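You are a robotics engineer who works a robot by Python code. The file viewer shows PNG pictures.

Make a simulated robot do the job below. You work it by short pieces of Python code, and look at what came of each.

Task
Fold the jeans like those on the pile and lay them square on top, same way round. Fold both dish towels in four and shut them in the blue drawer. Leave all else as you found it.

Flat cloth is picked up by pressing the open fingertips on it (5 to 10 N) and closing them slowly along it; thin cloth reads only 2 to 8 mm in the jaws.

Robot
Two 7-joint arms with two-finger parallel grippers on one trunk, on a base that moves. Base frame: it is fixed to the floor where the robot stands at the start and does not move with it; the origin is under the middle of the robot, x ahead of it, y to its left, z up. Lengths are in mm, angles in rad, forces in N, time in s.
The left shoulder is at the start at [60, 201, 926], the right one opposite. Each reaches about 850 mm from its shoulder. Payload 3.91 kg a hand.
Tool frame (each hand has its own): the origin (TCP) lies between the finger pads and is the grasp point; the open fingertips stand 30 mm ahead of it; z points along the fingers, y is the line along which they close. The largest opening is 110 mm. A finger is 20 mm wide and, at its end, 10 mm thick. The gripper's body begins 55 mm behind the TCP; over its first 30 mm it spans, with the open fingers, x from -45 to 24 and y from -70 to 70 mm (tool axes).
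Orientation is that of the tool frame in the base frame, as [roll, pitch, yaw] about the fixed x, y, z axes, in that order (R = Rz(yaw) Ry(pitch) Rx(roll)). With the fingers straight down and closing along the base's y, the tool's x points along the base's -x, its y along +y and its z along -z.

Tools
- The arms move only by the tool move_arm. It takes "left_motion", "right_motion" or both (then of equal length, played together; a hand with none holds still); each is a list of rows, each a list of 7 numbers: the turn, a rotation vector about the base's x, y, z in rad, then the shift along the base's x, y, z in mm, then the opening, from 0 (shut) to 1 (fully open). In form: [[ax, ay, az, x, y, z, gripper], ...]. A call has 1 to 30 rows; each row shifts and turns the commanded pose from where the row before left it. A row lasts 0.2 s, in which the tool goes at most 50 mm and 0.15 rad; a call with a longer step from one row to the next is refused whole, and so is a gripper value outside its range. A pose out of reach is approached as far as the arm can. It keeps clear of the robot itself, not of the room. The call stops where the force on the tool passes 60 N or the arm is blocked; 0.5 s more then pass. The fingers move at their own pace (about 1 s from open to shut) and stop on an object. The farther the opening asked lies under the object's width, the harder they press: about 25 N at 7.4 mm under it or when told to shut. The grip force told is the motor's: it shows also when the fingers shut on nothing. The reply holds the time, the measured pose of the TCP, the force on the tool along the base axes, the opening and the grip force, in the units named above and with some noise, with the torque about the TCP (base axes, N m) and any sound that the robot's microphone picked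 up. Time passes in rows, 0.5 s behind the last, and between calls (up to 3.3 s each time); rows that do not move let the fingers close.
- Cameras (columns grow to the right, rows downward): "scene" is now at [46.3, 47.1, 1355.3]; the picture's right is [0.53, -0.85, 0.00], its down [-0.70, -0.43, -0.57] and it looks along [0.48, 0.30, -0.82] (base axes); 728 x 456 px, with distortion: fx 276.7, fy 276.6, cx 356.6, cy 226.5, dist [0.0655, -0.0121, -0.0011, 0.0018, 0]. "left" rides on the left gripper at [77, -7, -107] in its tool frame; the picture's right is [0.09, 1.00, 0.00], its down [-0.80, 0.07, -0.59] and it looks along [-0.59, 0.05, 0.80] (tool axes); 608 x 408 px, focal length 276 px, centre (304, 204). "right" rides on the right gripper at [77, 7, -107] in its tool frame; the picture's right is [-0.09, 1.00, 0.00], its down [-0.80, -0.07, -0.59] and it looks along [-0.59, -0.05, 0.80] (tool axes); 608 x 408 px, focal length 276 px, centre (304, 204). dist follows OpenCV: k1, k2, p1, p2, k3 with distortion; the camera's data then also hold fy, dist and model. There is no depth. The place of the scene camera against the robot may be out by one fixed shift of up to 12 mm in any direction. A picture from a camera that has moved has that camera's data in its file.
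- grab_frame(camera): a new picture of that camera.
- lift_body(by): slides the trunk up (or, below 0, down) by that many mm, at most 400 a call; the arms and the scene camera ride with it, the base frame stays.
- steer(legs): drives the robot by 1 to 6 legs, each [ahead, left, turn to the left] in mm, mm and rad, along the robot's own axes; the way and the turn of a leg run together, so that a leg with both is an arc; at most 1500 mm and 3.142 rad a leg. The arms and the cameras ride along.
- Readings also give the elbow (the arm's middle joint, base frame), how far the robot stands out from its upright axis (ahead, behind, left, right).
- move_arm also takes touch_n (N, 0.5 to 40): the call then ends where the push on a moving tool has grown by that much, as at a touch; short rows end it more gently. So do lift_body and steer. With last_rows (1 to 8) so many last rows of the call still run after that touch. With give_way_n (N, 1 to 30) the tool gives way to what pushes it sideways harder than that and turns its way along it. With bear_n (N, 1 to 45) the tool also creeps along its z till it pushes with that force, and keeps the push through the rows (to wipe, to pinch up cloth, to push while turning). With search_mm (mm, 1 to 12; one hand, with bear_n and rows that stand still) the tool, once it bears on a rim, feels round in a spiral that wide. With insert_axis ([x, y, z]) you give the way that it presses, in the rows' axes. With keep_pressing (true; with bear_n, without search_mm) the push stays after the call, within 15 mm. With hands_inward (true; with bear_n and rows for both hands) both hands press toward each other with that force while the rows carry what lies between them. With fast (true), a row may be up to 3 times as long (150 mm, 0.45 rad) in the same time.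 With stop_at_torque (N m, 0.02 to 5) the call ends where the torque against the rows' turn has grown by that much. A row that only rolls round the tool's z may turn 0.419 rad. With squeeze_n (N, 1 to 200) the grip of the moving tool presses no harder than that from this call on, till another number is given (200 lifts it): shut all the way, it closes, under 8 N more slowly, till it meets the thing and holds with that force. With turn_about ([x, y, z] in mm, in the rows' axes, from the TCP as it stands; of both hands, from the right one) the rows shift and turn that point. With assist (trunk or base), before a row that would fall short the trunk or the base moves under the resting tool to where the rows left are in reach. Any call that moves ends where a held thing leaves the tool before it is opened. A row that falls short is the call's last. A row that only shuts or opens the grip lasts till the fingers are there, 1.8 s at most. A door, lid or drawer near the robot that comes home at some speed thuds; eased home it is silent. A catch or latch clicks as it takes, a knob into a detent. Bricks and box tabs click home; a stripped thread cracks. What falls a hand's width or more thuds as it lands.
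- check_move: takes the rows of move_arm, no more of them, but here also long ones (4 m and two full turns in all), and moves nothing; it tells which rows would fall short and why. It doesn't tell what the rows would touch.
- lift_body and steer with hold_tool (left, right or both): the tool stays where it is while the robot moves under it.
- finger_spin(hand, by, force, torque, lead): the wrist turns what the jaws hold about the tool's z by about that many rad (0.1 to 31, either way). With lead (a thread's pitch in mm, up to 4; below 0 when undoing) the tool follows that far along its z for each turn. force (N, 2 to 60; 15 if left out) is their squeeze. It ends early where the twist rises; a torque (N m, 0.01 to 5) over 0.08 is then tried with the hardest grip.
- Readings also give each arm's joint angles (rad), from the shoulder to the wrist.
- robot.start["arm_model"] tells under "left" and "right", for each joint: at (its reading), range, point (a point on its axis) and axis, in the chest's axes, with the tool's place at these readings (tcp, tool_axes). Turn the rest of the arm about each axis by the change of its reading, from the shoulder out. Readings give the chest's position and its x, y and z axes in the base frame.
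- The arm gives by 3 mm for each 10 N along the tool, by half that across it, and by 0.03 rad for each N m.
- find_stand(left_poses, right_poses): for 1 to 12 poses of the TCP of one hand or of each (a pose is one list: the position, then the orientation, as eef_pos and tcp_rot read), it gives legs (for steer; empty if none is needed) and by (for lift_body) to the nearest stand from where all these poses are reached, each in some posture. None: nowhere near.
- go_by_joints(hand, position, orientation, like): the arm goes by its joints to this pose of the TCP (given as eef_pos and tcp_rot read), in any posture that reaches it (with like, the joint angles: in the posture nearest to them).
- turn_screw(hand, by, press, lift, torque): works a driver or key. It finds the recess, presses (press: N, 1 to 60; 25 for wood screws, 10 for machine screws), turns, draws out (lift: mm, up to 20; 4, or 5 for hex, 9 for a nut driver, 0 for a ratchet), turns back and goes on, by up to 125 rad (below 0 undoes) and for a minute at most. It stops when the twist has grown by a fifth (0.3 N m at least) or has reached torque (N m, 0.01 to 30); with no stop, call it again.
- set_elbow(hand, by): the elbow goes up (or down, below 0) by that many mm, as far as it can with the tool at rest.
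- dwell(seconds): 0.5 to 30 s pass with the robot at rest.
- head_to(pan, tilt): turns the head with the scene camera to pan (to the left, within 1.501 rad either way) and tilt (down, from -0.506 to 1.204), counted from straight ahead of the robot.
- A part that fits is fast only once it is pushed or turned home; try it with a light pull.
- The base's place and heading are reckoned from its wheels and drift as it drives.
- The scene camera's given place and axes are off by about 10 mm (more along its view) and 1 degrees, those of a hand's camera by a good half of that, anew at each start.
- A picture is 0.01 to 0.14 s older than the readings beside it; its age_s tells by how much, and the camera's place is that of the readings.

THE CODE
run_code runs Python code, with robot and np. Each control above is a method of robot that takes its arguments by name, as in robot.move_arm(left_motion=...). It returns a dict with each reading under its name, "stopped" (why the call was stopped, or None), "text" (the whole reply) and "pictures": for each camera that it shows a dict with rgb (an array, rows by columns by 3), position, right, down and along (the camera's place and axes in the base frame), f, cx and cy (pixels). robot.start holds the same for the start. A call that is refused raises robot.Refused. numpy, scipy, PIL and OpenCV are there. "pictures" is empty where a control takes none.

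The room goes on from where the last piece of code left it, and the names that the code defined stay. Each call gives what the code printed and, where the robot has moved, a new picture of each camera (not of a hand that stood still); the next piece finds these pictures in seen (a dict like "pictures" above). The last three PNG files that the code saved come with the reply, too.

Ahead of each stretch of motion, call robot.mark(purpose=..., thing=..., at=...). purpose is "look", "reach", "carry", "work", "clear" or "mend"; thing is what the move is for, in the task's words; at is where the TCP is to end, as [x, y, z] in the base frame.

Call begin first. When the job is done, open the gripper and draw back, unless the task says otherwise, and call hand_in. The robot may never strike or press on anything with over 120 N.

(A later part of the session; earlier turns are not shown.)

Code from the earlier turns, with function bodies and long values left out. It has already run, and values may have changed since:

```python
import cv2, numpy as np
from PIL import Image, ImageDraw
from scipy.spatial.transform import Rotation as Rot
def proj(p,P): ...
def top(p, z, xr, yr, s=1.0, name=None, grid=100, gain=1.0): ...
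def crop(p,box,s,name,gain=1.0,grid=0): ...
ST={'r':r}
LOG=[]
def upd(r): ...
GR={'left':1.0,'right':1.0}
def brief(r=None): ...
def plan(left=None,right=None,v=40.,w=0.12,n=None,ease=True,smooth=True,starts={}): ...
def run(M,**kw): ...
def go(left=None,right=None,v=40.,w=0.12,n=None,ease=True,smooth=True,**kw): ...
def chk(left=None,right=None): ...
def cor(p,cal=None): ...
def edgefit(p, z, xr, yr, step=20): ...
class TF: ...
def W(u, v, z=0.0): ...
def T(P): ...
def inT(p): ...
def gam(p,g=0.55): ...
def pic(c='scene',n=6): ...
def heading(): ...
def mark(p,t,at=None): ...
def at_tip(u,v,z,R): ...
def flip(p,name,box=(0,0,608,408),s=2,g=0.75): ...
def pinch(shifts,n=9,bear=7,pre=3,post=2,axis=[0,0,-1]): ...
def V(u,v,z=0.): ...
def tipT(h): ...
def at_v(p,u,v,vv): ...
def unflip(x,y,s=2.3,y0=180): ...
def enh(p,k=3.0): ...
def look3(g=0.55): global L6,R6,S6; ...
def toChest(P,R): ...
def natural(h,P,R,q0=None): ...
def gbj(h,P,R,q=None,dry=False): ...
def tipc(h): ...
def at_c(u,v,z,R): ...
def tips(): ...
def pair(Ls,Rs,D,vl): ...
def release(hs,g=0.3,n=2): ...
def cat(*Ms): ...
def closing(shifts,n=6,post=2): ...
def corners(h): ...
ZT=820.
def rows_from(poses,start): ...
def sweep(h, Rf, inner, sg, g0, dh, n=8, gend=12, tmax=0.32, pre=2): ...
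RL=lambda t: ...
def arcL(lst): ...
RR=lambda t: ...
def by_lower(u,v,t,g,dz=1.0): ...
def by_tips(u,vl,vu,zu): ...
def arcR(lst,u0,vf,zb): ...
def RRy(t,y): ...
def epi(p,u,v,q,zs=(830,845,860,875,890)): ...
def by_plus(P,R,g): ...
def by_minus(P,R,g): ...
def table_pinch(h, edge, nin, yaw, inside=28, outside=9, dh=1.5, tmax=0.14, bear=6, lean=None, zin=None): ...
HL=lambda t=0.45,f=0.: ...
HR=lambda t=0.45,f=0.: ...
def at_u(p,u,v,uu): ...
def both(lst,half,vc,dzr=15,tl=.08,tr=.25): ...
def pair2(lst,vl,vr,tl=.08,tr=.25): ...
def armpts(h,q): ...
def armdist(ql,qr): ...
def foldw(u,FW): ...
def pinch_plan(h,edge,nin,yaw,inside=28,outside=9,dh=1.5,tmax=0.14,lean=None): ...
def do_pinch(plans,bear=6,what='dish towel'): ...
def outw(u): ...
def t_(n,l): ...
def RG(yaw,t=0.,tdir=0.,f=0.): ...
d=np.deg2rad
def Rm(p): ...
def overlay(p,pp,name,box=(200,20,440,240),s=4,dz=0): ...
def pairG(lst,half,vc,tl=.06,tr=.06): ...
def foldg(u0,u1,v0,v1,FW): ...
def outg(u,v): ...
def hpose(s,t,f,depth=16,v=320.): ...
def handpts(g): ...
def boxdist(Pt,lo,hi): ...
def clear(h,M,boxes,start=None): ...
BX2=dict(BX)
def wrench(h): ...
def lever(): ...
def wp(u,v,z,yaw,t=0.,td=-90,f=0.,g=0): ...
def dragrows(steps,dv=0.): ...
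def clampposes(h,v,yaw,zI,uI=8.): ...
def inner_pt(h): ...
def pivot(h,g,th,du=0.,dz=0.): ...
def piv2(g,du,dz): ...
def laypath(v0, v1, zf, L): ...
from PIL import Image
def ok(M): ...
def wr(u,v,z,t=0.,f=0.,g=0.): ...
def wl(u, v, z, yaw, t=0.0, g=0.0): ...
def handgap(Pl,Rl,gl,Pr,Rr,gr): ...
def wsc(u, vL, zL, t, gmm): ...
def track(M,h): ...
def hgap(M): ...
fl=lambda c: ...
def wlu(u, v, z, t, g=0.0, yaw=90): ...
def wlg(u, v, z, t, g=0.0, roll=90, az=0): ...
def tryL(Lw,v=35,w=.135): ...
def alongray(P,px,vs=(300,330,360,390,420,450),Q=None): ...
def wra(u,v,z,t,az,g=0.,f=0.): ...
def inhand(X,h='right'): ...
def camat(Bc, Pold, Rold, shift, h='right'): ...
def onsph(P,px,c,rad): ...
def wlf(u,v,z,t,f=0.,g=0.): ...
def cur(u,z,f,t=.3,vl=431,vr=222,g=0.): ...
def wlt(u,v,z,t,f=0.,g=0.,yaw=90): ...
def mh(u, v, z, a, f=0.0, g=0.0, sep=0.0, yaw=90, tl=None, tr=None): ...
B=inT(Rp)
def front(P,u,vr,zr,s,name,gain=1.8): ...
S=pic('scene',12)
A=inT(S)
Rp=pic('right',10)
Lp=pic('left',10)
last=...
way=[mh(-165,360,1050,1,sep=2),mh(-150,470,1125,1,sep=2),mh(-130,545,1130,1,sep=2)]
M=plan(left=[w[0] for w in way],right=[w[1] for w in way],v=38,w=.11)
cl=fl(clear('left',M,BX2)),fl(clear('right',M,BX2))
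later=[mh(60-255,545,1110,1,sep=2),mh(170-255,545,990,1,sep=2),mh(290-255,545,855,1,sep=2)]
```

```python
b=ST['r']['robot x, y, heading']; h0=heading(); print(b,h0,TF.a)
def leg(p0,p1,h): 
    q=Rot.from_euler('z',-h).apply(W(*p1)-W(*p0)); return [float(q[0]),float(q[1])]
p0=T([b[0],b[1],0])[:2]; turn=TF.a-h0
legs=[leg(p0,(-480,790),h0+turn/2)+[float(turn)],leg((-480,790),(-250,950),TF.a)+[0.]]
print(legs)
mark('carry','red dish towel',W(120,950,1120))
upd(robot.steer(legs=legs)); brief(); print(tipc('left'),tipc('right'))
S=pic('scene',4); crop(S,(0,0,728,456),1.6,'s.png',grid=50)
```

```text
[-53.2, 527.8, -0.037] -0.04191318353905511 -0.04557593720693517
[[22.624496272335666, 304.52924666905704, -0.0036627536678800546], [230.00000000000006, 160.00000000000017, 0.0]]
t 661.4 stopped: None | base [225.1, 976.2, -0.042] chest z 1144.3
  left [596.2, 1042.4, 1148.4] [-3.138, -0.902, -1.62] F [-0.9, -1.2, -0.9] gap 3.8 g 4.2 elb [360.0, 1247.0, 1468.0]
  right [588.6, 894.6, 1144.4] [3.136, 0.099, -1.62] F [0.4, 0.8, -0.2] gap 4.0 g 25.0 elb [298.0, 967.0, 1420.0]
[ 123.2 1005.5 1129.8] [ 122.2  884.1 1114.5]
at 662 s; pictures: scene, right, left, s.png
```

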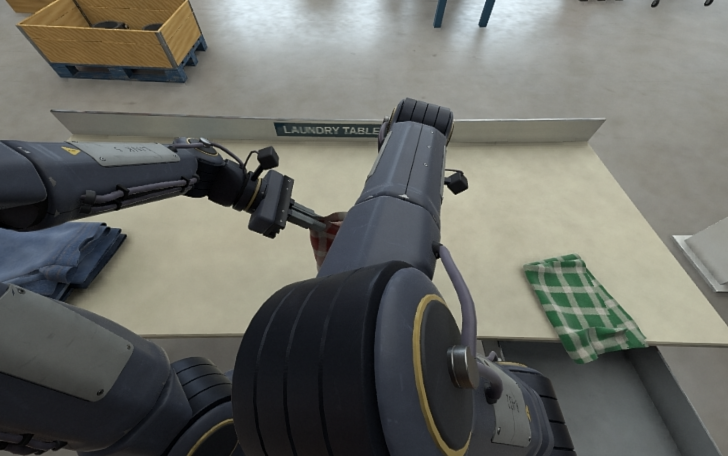

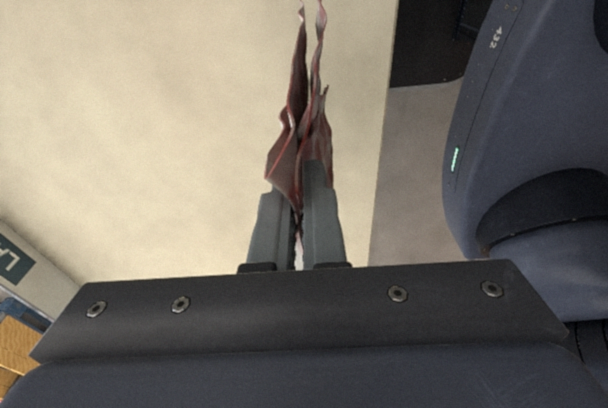

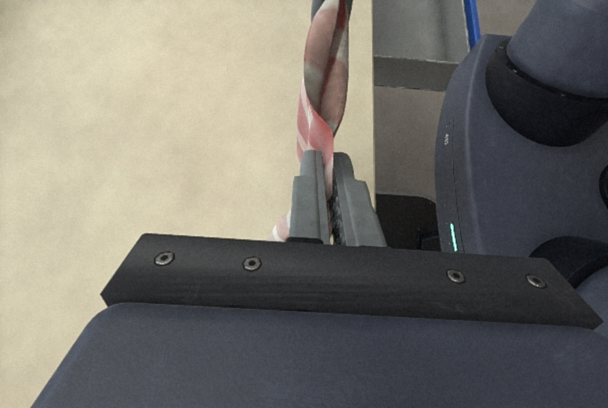

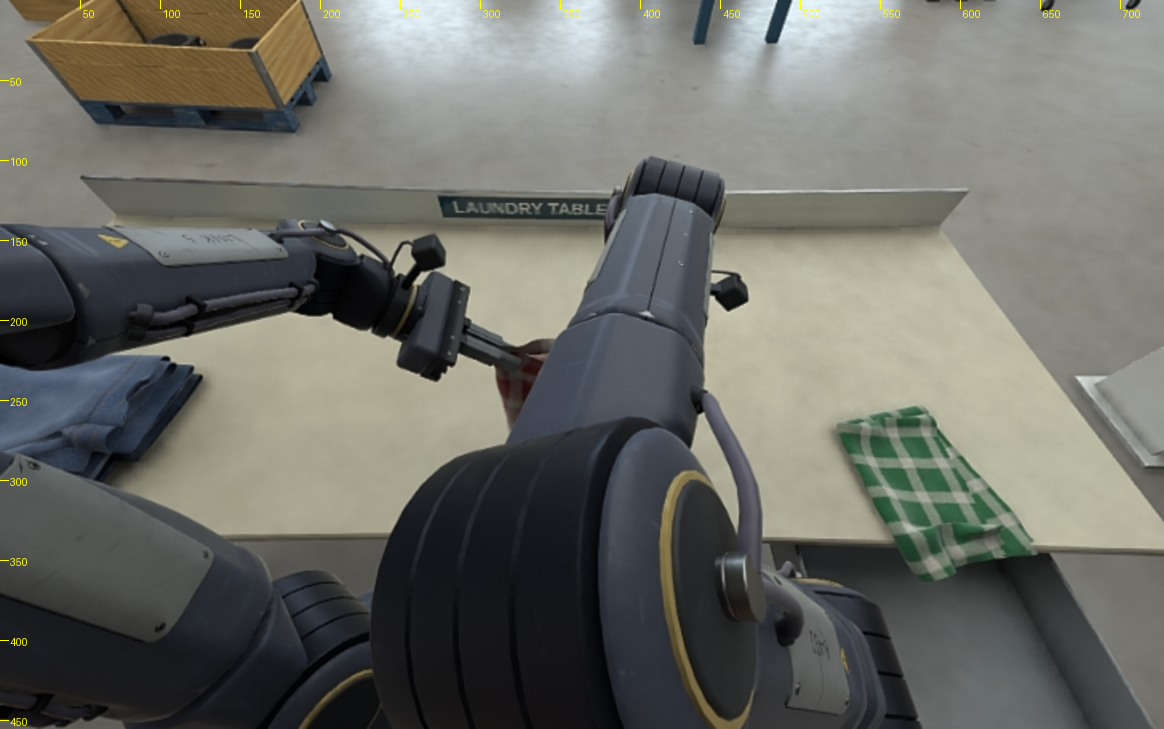

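```python
BX3={'slab':((0,-10,783),(800,2100,820))}
way=[mh(u,1005,z+15,1,f=f,sep=2) for u,z,f in ((132,1072,0),(165,1042,0),(228,985,0),(295,905,0),(348,842,0))]
M=plan(left=[w[0] for w in way],right=[w[1] for w in way],v=34,w=.11)
rel=release(('left','right'),.4,2); GR['left']=GR['right']=0.
sL=track(M,'left')[-1]; sR=track(M,'right')[-1]
M3=plan(left=[wlt(362,1030,890,.9,0,.4),wlt(340,1130,980,.8,0,.4)],right=[wr(362,878,885,.1,0,.4),wr(330,760,980,.2,0,.4)],v=40,starts={'left':(sL[0],sL[1],.4),'right':(sR[0],sR[1],.4)})
MM=cat(M,rel,M3); print(len(MM['left_motion']),clear('left',MM,BX3),clear('right',MM,BX3),min(hgap(MM)))
if ok(MM):
    mark('mend','red dish towel',way[-1][0][0]); run(cat(M,rel)); mark('clear','red dish towel',W(340,1130,1000)); run(M3); brief()
    S=pic('scene',6); crop(S,(0,0,728,456),1.6,'s.png',grid=50)
```

```text
22 {'slab': np.float64(29.2)} {'slab': np.float64(20.3)} 102
every row is in reach
t 670.3 stopped: None | base [225.0, 976.2, -0.042] chest z 1144.2
  left [817.9, 1156.3, 1000.8] [-3.136, -0.803, -1.618] F [-1.0, -0.8, -0.9] gap 44.0 g 0.0 elb [578.0, 1217.0, 1321.0]
  right [790.0, 758.8, 1009.5] [-3.138, 0.201, -1.616] F [0.2, 0.4, -0.2] gap 44.0 g 0.0 elb [540.0, 874.0, 1328.0]
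  >> left joints allow a turn about the tool's z of [0.873, -5.236]
  >> right joints allow a turn about the tool's z of [2.094, -4.363]
at 670 s; pictures: scene, right, left, s.png
```

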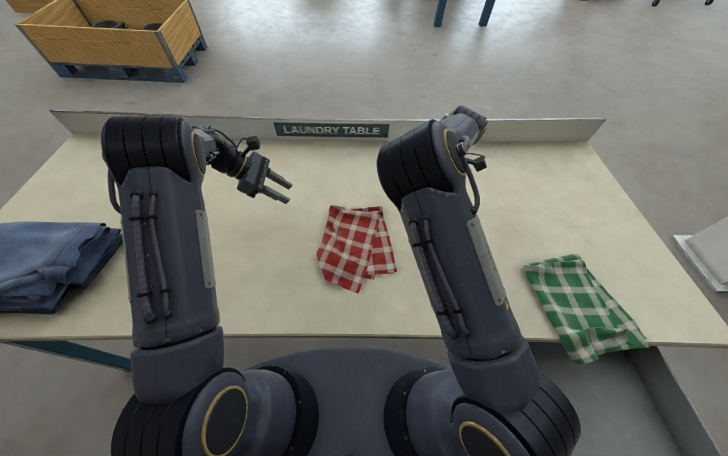

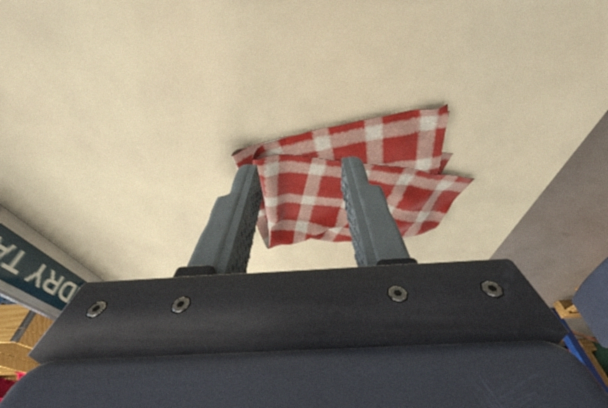

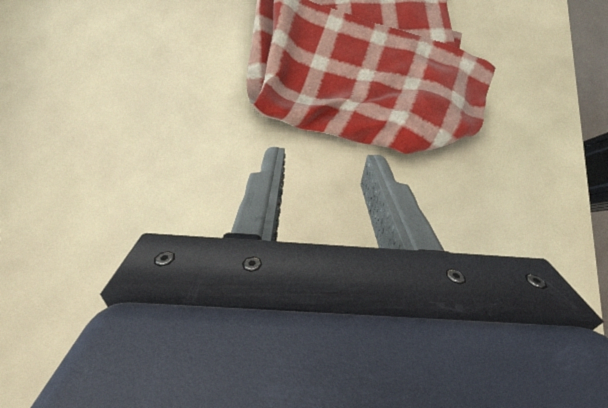

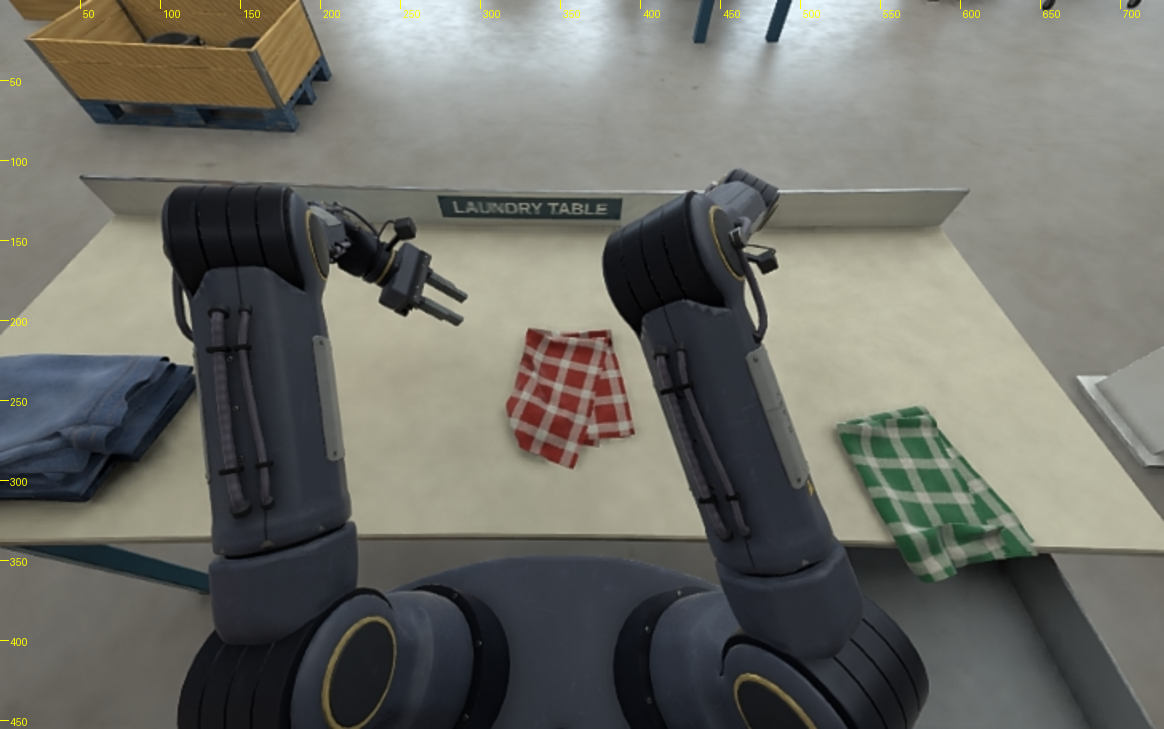

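```python
print(TF.a,TF.o); TF_old=(TF.a,TF.o.copy())
S=pic('scene',10); 
c,n,sd=edgefit(cor(S),ZT,lambda y:TF.o[0]-np.tan(TF.a)*(y-TF.o[1]),(780,1230)); print(-np.arctan(c[0]),np.polyval(c,1000.),W(0,960,0),n,sd)
Rp=pic('right',8); Lp=pic('left',8)
for P,nm in ((Rp,'r.png'),(Lp,'l.png'),(S,'s.png')): top(inT(gam(P,.85)),823,(70,420),(780,1100),2.6,nm,50)
```

```text
-0.04557593720693517 [426.2  20.    0. ]
-0.045452675117420516 470.22885915377293 [470. 979.   0.] 23 0.45983878687621915
at 670 s; pictures: r.png, l.png, s.png
```

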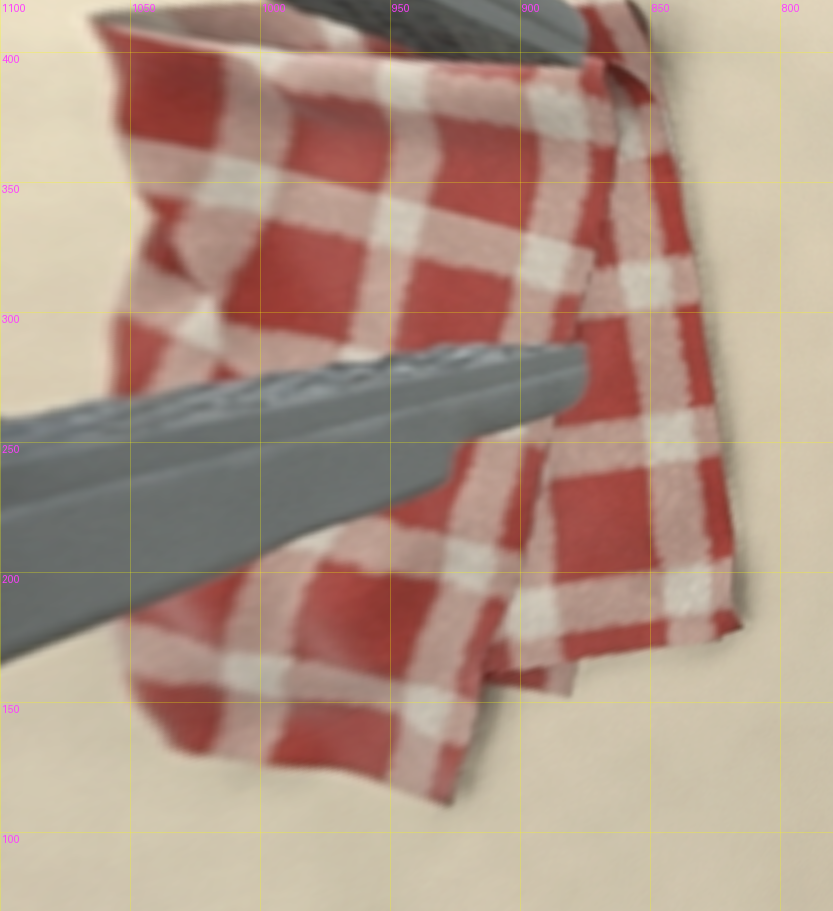

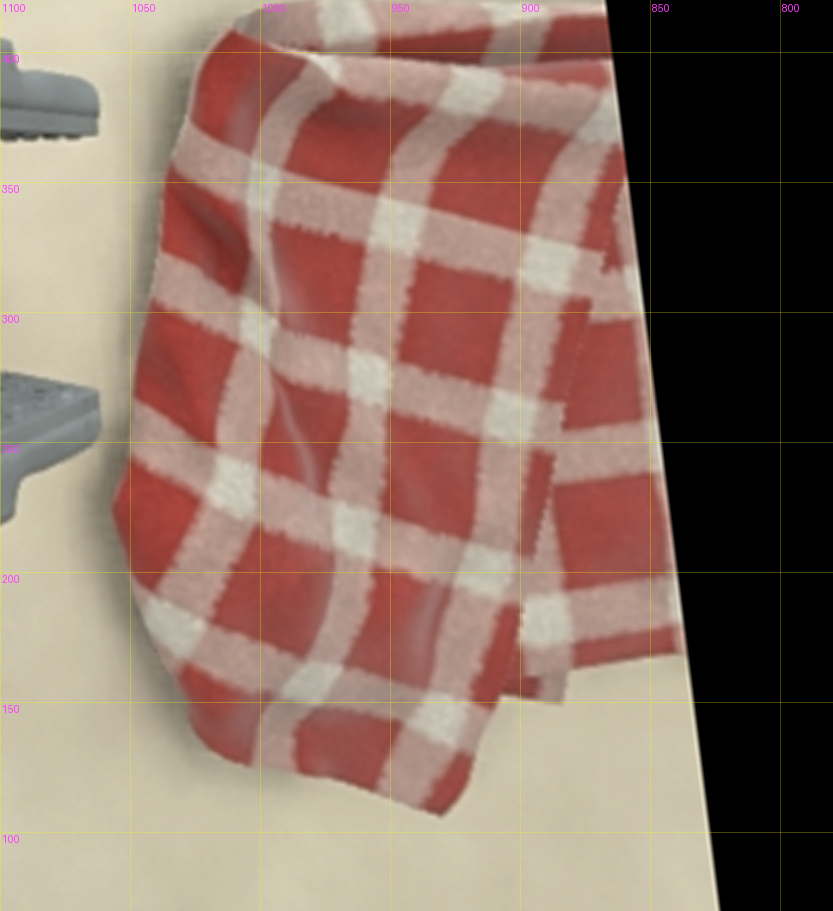

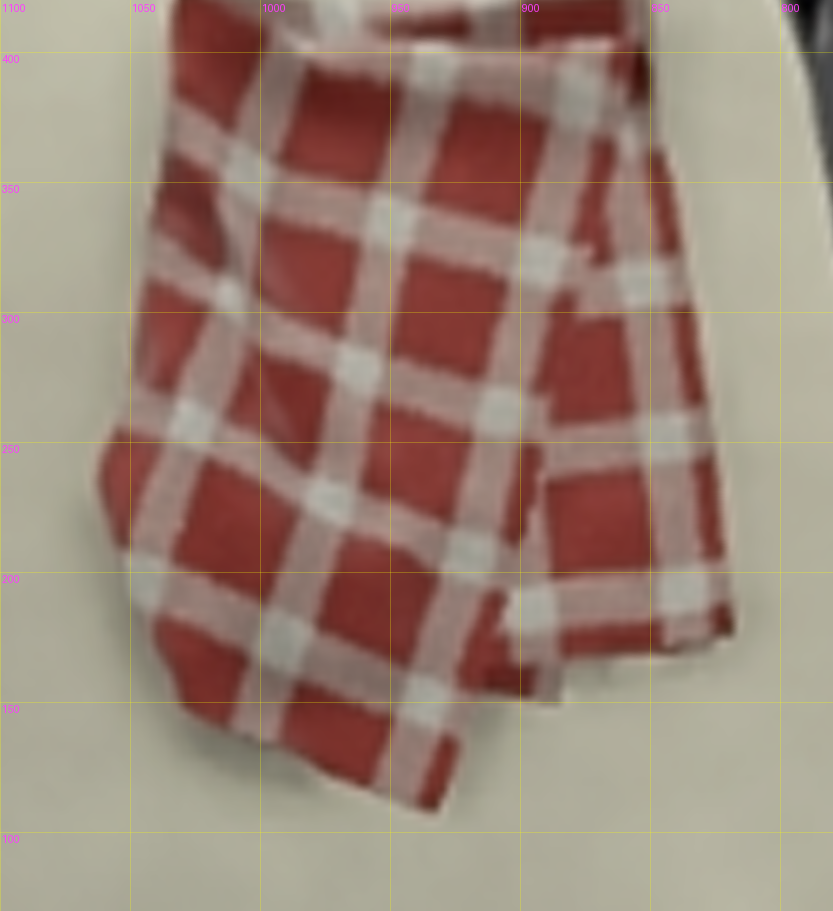

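```python
az=lambda a:np.array([np.cos(d(a)),np.sin(d(a))])
pR=pinch_plan('right',(198,818),az(97),d(7),inside=28,outside=9,dh=1.0)
pL=pinch_plan('left',(129,921),az(73),d(-17),inside=28,outside=9,dh=1.5)
print(T(pR['P']),T(pL['P']))
PL0=wp(120,1040,900,-17,0,-90,0,pL['g'])
gbj('left',PL0[0],PL0[1],dry=True); print(ST['r']['left_joint angles'])
M=plan(right=[wp(250,800,930,40,.1,90,0,pR['g']),(pR['P']+[0,0,40],pR['R'],pR['g'])],v=35,w=.135); print(len(M['right_motion'])); ok(M)
crop(Rp,(410,90,490,190),10,'r.png',gain=1.2,grid=10)
```

```text
[196.9 826.8 850.6] [131.5 929.2 850.9]
[-0.3  0.7 -0.   2.1 -0.7  0.5  0.7] [array([ 338., 1152., 1002.]), array([ 379., 1102., 1008.]), array([ 397., 1071., 1008.]), array([ 384., 1055.,  992.]), array([ 332., 1044.,  964.]), array([ 241., 1038.,  937.]), array([ 120., 1040.,  930.])]
[-0.033, 0.993, -0.588, 1.164, -2.217, -1.398, -2.258]
13
every row is in reach
at 670 s; pictures: scene, r.png
```

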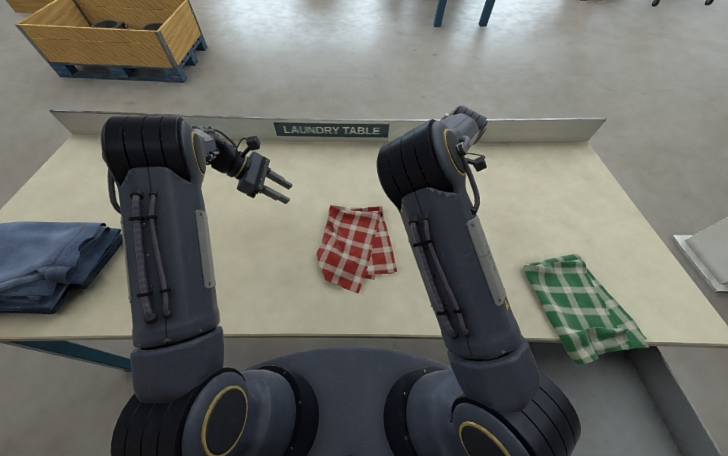

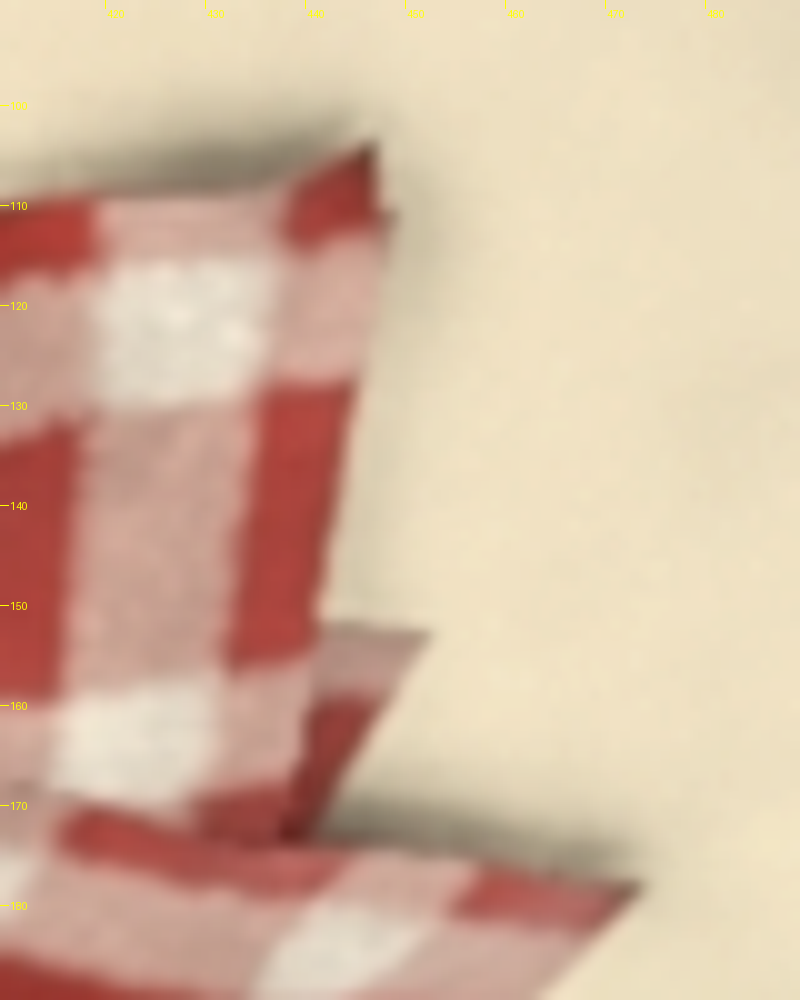

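```python
mark('reach','red dish towel',PL0[0]); gbj('left',PL0[0],PL0[1]); brief()
pR=pinch_plan('right',(198,817),az(97),d(7),inside=26,outside=10,dh=0.8)
M=plan(right=[wp(250,800,930,40,.1,90,0,pR['g']),(pR['P']+[0,0,30],pR['R'],pR['g'])],v=35,w=.135); print(min(hgap(M)))
if ok(M) and min(hgap(M))>25:
    mark('reach','red dish towel',pR['P']); run(M); brief()
    Rp=pic('right',8); Lp=pic('left',8); S=pic('scene',6); A=inT(S);B=inT(Rp);C=inT(Lp)
    crop(Rp,(200,40,420,220),4.5,'r.png',grid=10); top(inT(gam(Rp,.85)),823,(120,260),(780,920),6,'r2.png',20); top(inT(gam(Lp,.85)),823,(70,260),(860,1080),4,'l.png',20)
```

```text
t 674.1 stopped: None | base [225.0, 976.2, -0.042] chest z 1144.4
  left [593.7, 1053.3, 930.2] [-3.14, -0.002, 2.805] F [-0.7, -0.7, -0.9] gap 44.0 g 0.1 elb [506.0, 1184.0, 1407.0]
  right [790.6, 758.3, 1009.6] [-3.138, 0.201, -1.616] F [0.1, 0.4, 0.0] gap 44.0 g 0.1 elb [541.0, 874.0, 1328.0]
76
every row is in reach
t 677.3 stopped: None | base [225.0, 976.2, -0.042] chest z 1144.7
  left [594.0, 1053.6, 930.1] [-3.138, -0.002, 2.803] F [-1.0, -1.1, -1.1] gap 44.0 g 0.0 elb [507.0, 1184.0, 1407.0]
  right [660.6, 834.1, 880.8] [3.122, 0.0, -3.065] F [-0.1, 0.9, 0.3] gap 35.0 g 0.1 elb [478.0, 1017.0, 1259.0]
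  >> right joints allow a turn about the tool's z of [0.698, -5.934]
at 677 s; pictures: scene, right, left, r.png, r2.png, l.png
```

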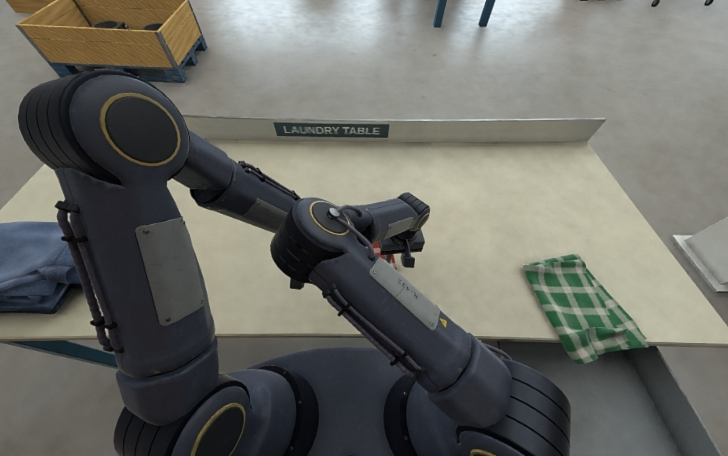

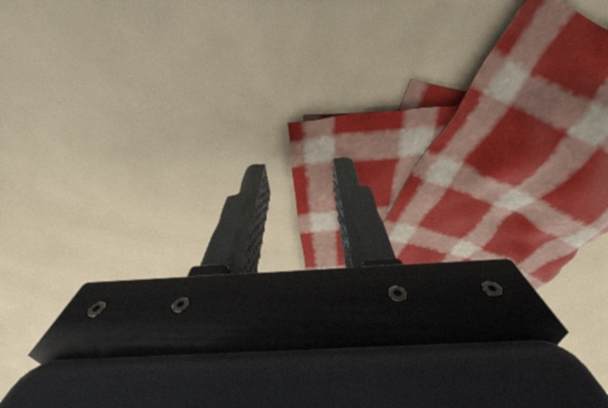

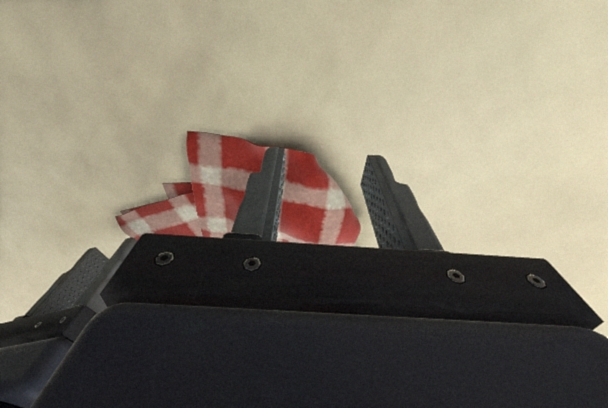

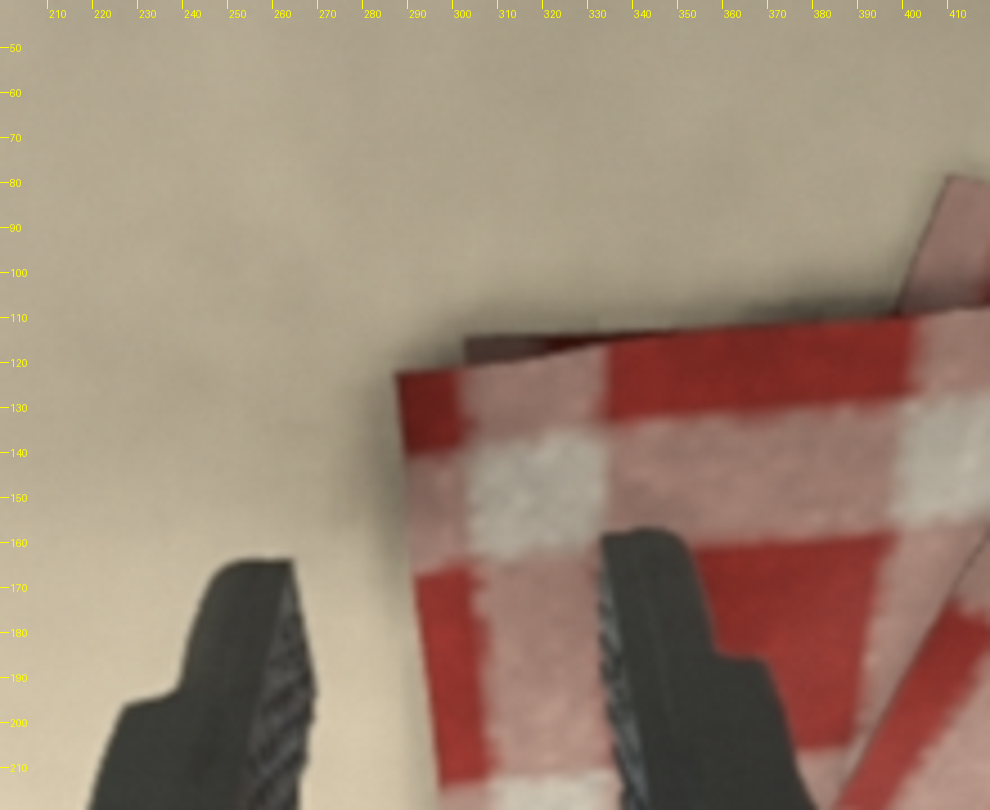

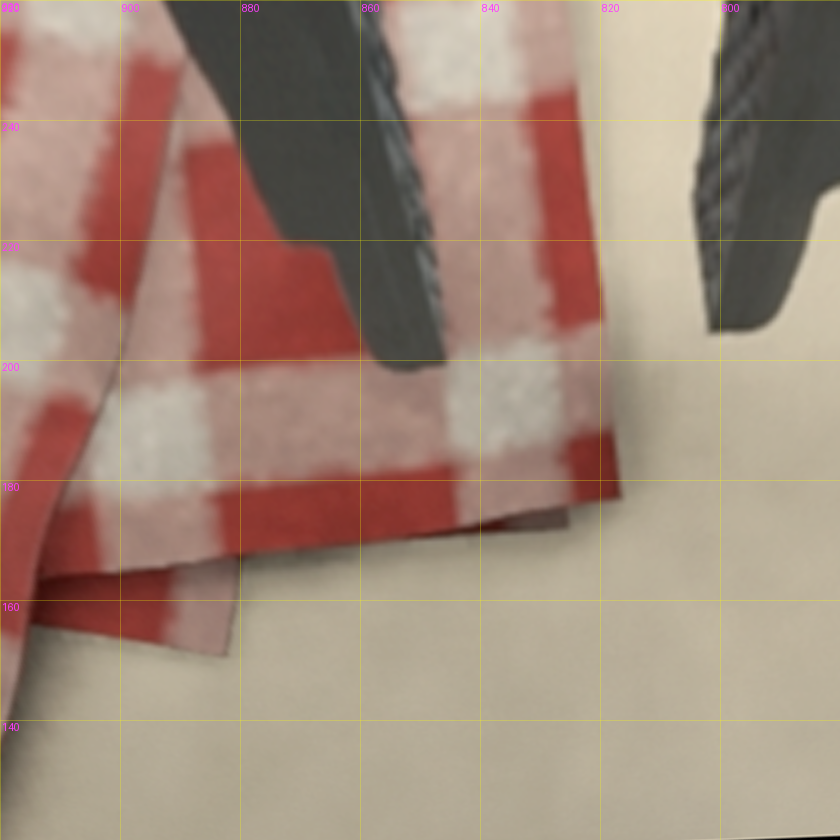

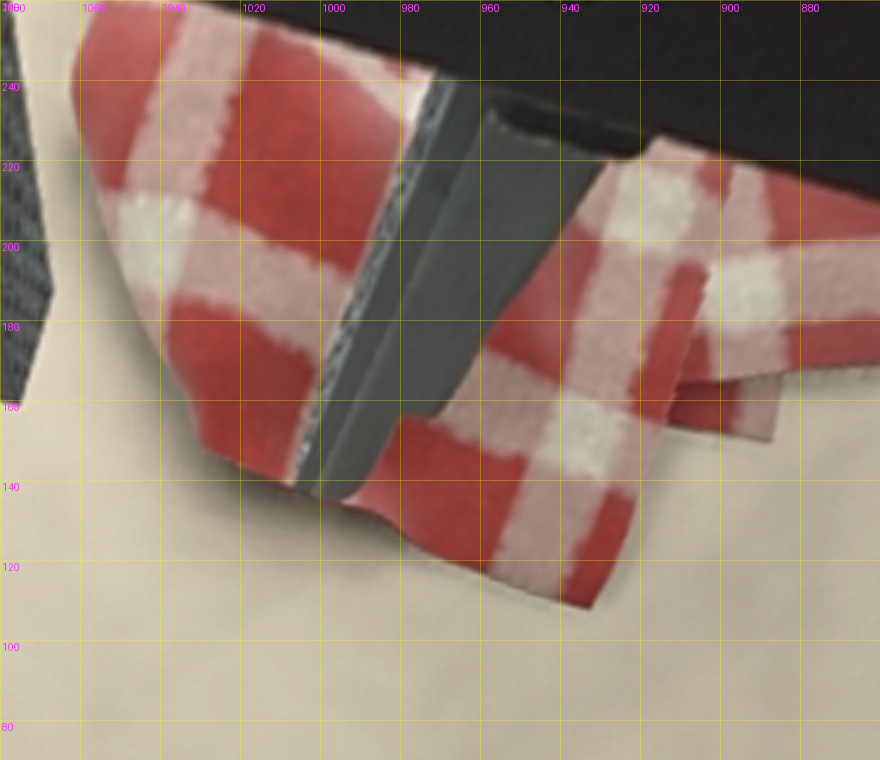

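```python
mark('reach','red dish towel',pR['P']); upd(robot.set_elbow(hand='right',by=150)); brief(); print(ST['r']['right_joint angles'])
pR=pinch_plan('right',(198,819),az(97),d(7),inside=27,outside=9,dh=0.5)
mark('reach','red dish towel',pR['P'])
go(right=[(pR['P']+[0,0,12],pR['R'],pR['g']),(pR['P']+[0,0,2],pR['R'],pR['g'])],v=14)
mark('work','red dish towel',pR['P'])
run({'right_motion':pR['rows']()},bear_n=4,insert_axis=[0,0,-1]); tips()
tp=tipc('right'); go(right=[wp(tp[0],tp[1],tp[2]+22,7,0,-90,0,0)],n=2); tips()
Rp=pic('right',6); crop(Rp,(180,20,440,260),3.8,'r.png',grid=20,gain=1.3)
```

```text
t 678.8 stopped: None | base [225.0, 976.2, -0.042] chest z 1143.9
  left [594.0, 1053.1, 930.2] [-3.138, -0.002, 2.803] F [-1.2, -0.7, -0.7] gap 44.0 g 0.1 elb [506.0, 1184.0, 1406.0]
  right [660.7, 834.5, 880.5] [3.121, 0.002, -3.063] F [-0.3, 0.5, 0.0] gap 35.0 g 0.1 elb [516.0, 866.0, 1362.0]
  >> right hand out of reach, approached as far as the arm can row 1
[-0.632, 1.047, -0.658, 1.852, -2.618, -0.492, 2.779]
left tip [ 120.3 1039.9  900.2] gap 44.0 g 0.1 F [-0.8, -0.9, -1.0]
right tip [195.7 843.3 822.6] gap 1.9 g 24.6 F [-0.2, -0.6, 4.3]
left tip [ 120.3 1040.1  900.1] gap 44.0 g 0.0 F [-0.8, -0.7, -1.0]
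right tip [195.6 844.2 843.7] gap 1.9 g 25.0 F [0.1, 0.5, -0.1]
at 683 s; pictures: scene, right, r.png
```

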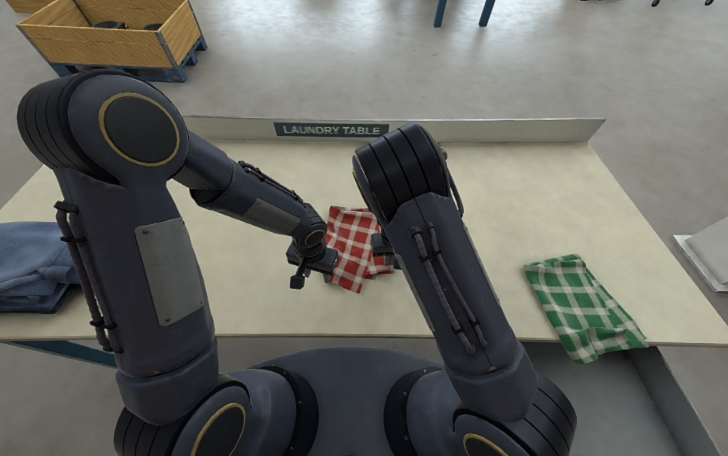

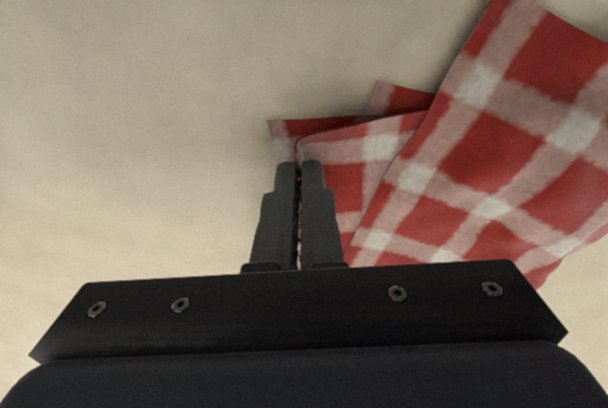

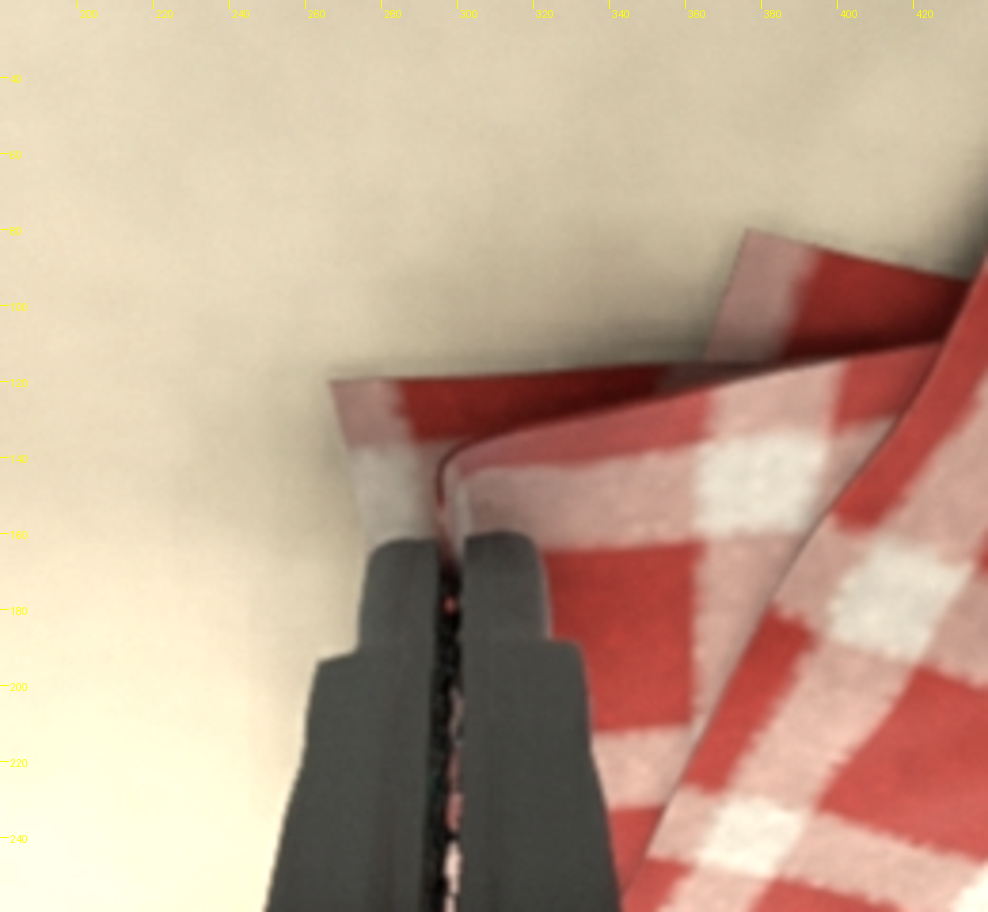

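```python
pL=pinch_plan('left',(130,923),az(73),d(-17),inside=28,outside=10,dh=1.3)
M=plan(left=[(pL['P']+[-3,30,45],pL['R'],pL['g']),(pL['P']+[0,0,14],pL['R'],pL['g']),(pL['P']+[0,0,2],pL['R'],pL['g'])],
       right=[wp(198,838,855,50,.4,90),wp(200,834,858,68,.52,90),wp(200,832,860,78,.55,90)],v=22,w=.135)
print(len(M['left_motion']),hgap(M))
if ok(M) and min(hgap(M))>25:
    mark('reach','red dish towel',pL['P']); run(M)
    mark('work','red dish towel',pL['P'])
    run({'left_motion':pL['rows']()},bear_n=5,insert_axis=[0,0,-1]); tips()
    tp=tipc('left'); go(left=[wp(tp[0],tp[1]+3,tp[2]+25,-17,0,-90,0,0)],n=2); tips(); brief()
    Lp=pic('left',6); crop(Lp,(180,20,440,260),3.8,'l.png',grid=20,gain=1.3)
```

```text
12 [56, 52, 46, 41, 32, 22, 12, 7, 3, 13, 18, 20]
every row is in reach
at 683 s; pictures: scene
```

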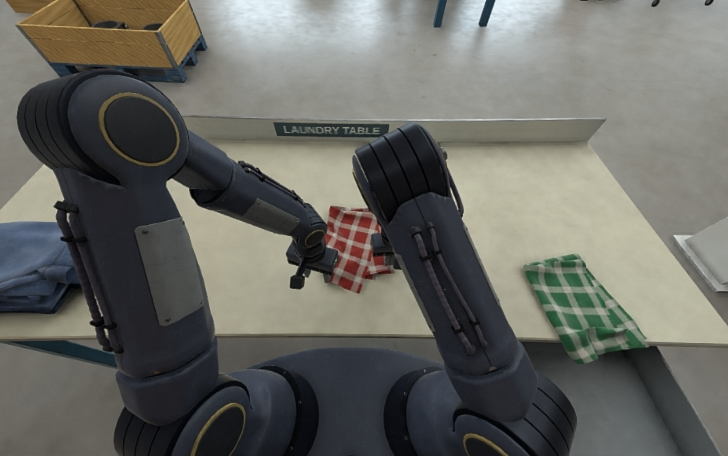

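```python
Lw=[(pL['P']+[-8,70,62],pL['R'],pL['g']),(pL['P']+[-2,12,26],pL['R'],pL['g']),(pL['P']+[0,0,12],pL['R'],pL['g']),(pL['P']+[0,0,2],pL['R'],pL['g'])]
Rw=[wp(200,834,858,55,.6,90),wp(203,826,862,85,.9,90),wp(203,826,862,88,.93,90),wp(203,826,862,90,.95,90)]
M=plan(left=Lw,right=Rw,v=22,w=.135)
print(len(M['left_motion']),hgap(M),clear('right',M,BX3))
if ok(M) and min(hgap(M))>25:
    mark('reach','red dish towel',pL['P']); run(M)
    mark('work','red dish towel',pL['P'])
    run({'left_motion':pL['rows']()},bear_n=5,insert_axis=[0,0,-1]); tips()
    tp=tipc('left'); go(left=[wp(tp[0],tp[1]+3,tp[2]+25,-17,0,-90,0,0)],n=2); tips(); brief()
    Lp=pic('left',6); crop(Lp,(180,20,440,260),3.8,'l.png',grid=20,gain=1.3)
```

```text
16 [62, 69, 74, 77, 76, 73, 71, 72, 74, 74, 73, 72, 72, 66, 54, 50] {'slab': np.float64(24.2)}
every row is in reach
left tip [137.6 947.3 822.3] gap 1.8 g 19.9 F [-0.9, -2.1, 3.4]
right tip [202.3 825.6 861.9] gap 1.9 g 24.6 F [0.4, 0.7, 0.5]
left tip [138.3 951.7 845.5] gap 1.8 g 19.1 F [-0.8, -0.8, -0.8]
right tip [202.3 826.  862.2] gap 1.9 g 24.8 F [0.1, 0.6, 0.5]
t 690.7 stopped: None | base [225.0, 976.2, -0.042] chest z 1144.4
  left [607.6, 964.3, 875.5] [3.136, 0.004, 2.796] F [-0.8, -0.8, -0.8] gap 1.8 g 19.1 elb [543.0, 1095.0, 1358.0]
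  right [664.8, 811.5, 879.6] [3.138, 0.953, -1.623] F [0.1, 0.6, 0.5] gap 1.9 g 24.8 elb [520.0, 577.0, 1273.0]
  >> left joints allow a turn about the tool's z of [4.189, -3.665]
at 691 s; pictures: scene, right, left, l.png
```

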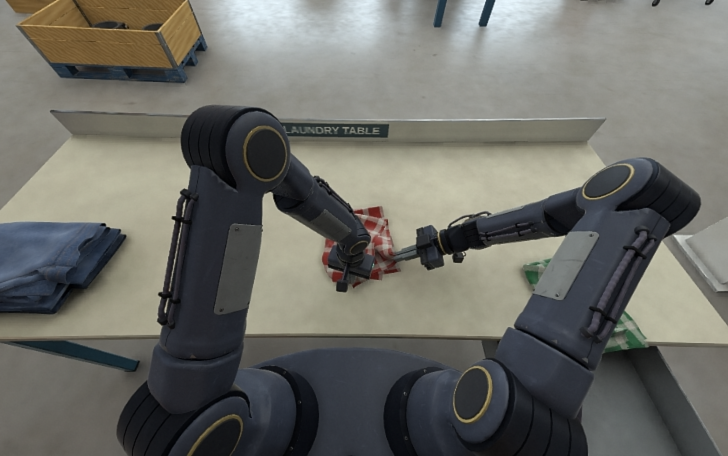

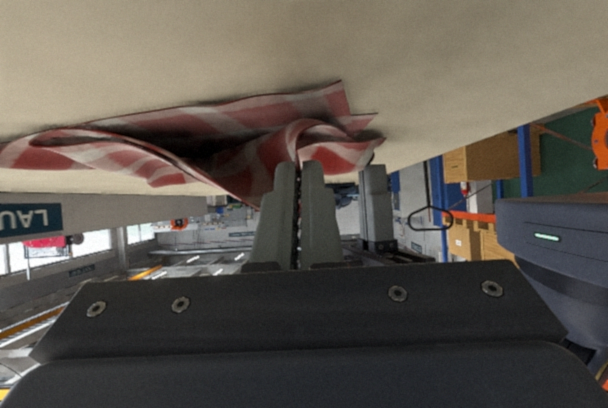

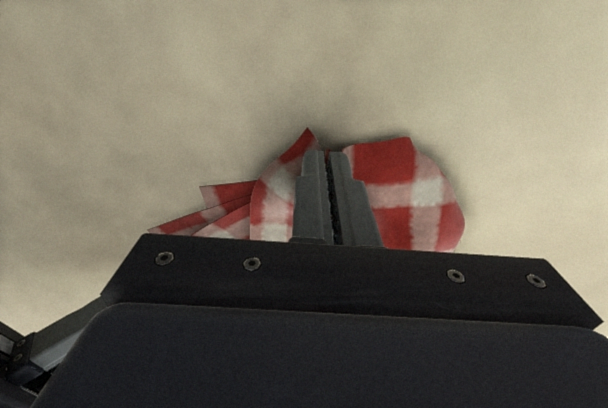

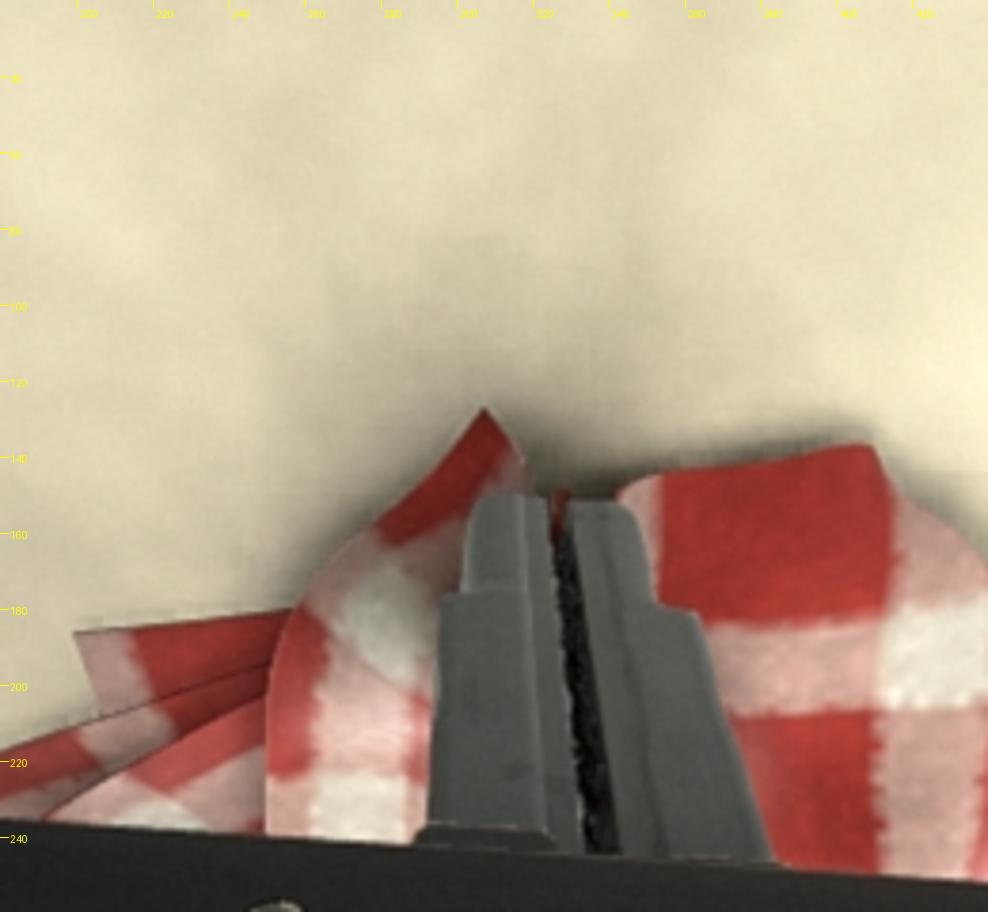

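```python
Lw=[wp(150,1000,960,-50,.15,-90),wp(135,1110,1120,-85,.35,-90),wlf(90,1180,1230,.45)]
Rw=[wr(190,815,965,.75),wr(145,755,1120,.55),wr(90,715,1230,.45)]
M=plan(left=Lw,right=Rw,v=36,w=.13); print(len(M['left_motion']),min(hgap(M)))
if ok(M):
    mark('mend','red dish towel',Lw[-1][0]); run(M); brief(); tips()
```

```text
16 81
every row is in reach
t 695.6 stopped: None | base [225.0, 976.2, -0.042] chest z 1144.6
  left [570.2, 1207.0, 1256.6] [-3.136, 0.448, 1.531] F [-1.0, -1.2, -1.0] gap 1.8 g 19.5 elb [264.0, 1264.0, 1469.0]
  right [548.7, 717.4, 1256.3] [3.142, 0.456, -1.606] F [0.0, 0.5, 0.0] gap 1.9 g 24.4 elb [278.0, 784.0, 1483.0]
  >> left joints allow a turn about the tool's z of [1.222, -5.585]
  >> right joints allow a turn about the tool's z of [2.443, -4.189]
left tip [  89.6 1179.3 1229.6] gap 1.8 g 19.5 F [-1.0, -1.2, -1.0]
right tip [  90.4  715.5 1229.4] gap 1.9 g 24.4 F [0.0, 0.5, 0.0]
at 696 s; pictures: scene, right, left
```

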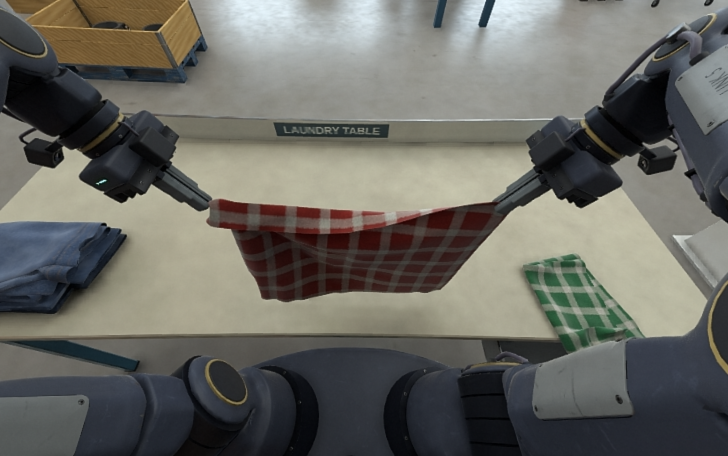

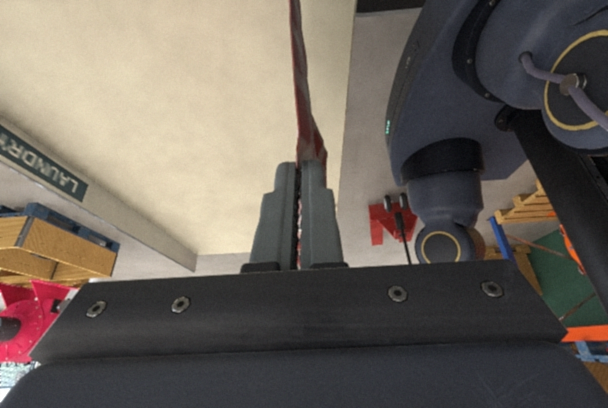

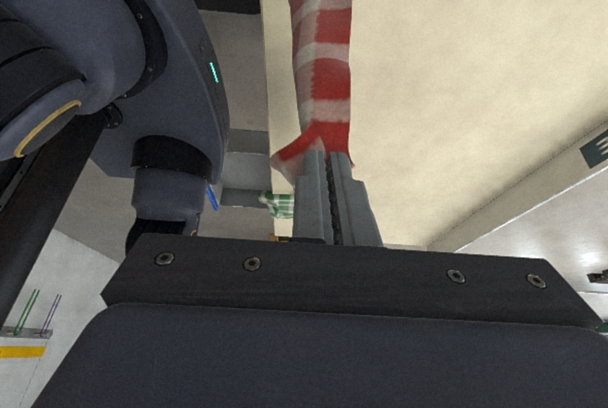

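```python
S=pic('scene',8); Rp=pic('right',4); Lp=pic('left',4); A=inT(S);B=inT(Rp);C=inT(Lp)
crop(S,(180,170,530,320),3.6,'s.png',gain=1.4,grid=20); front(A,88,(660,1240),(820,1280),1.7,'f.png',gain=1.5)
```

```text
at 698 s; pictures: s.png, f.png
```

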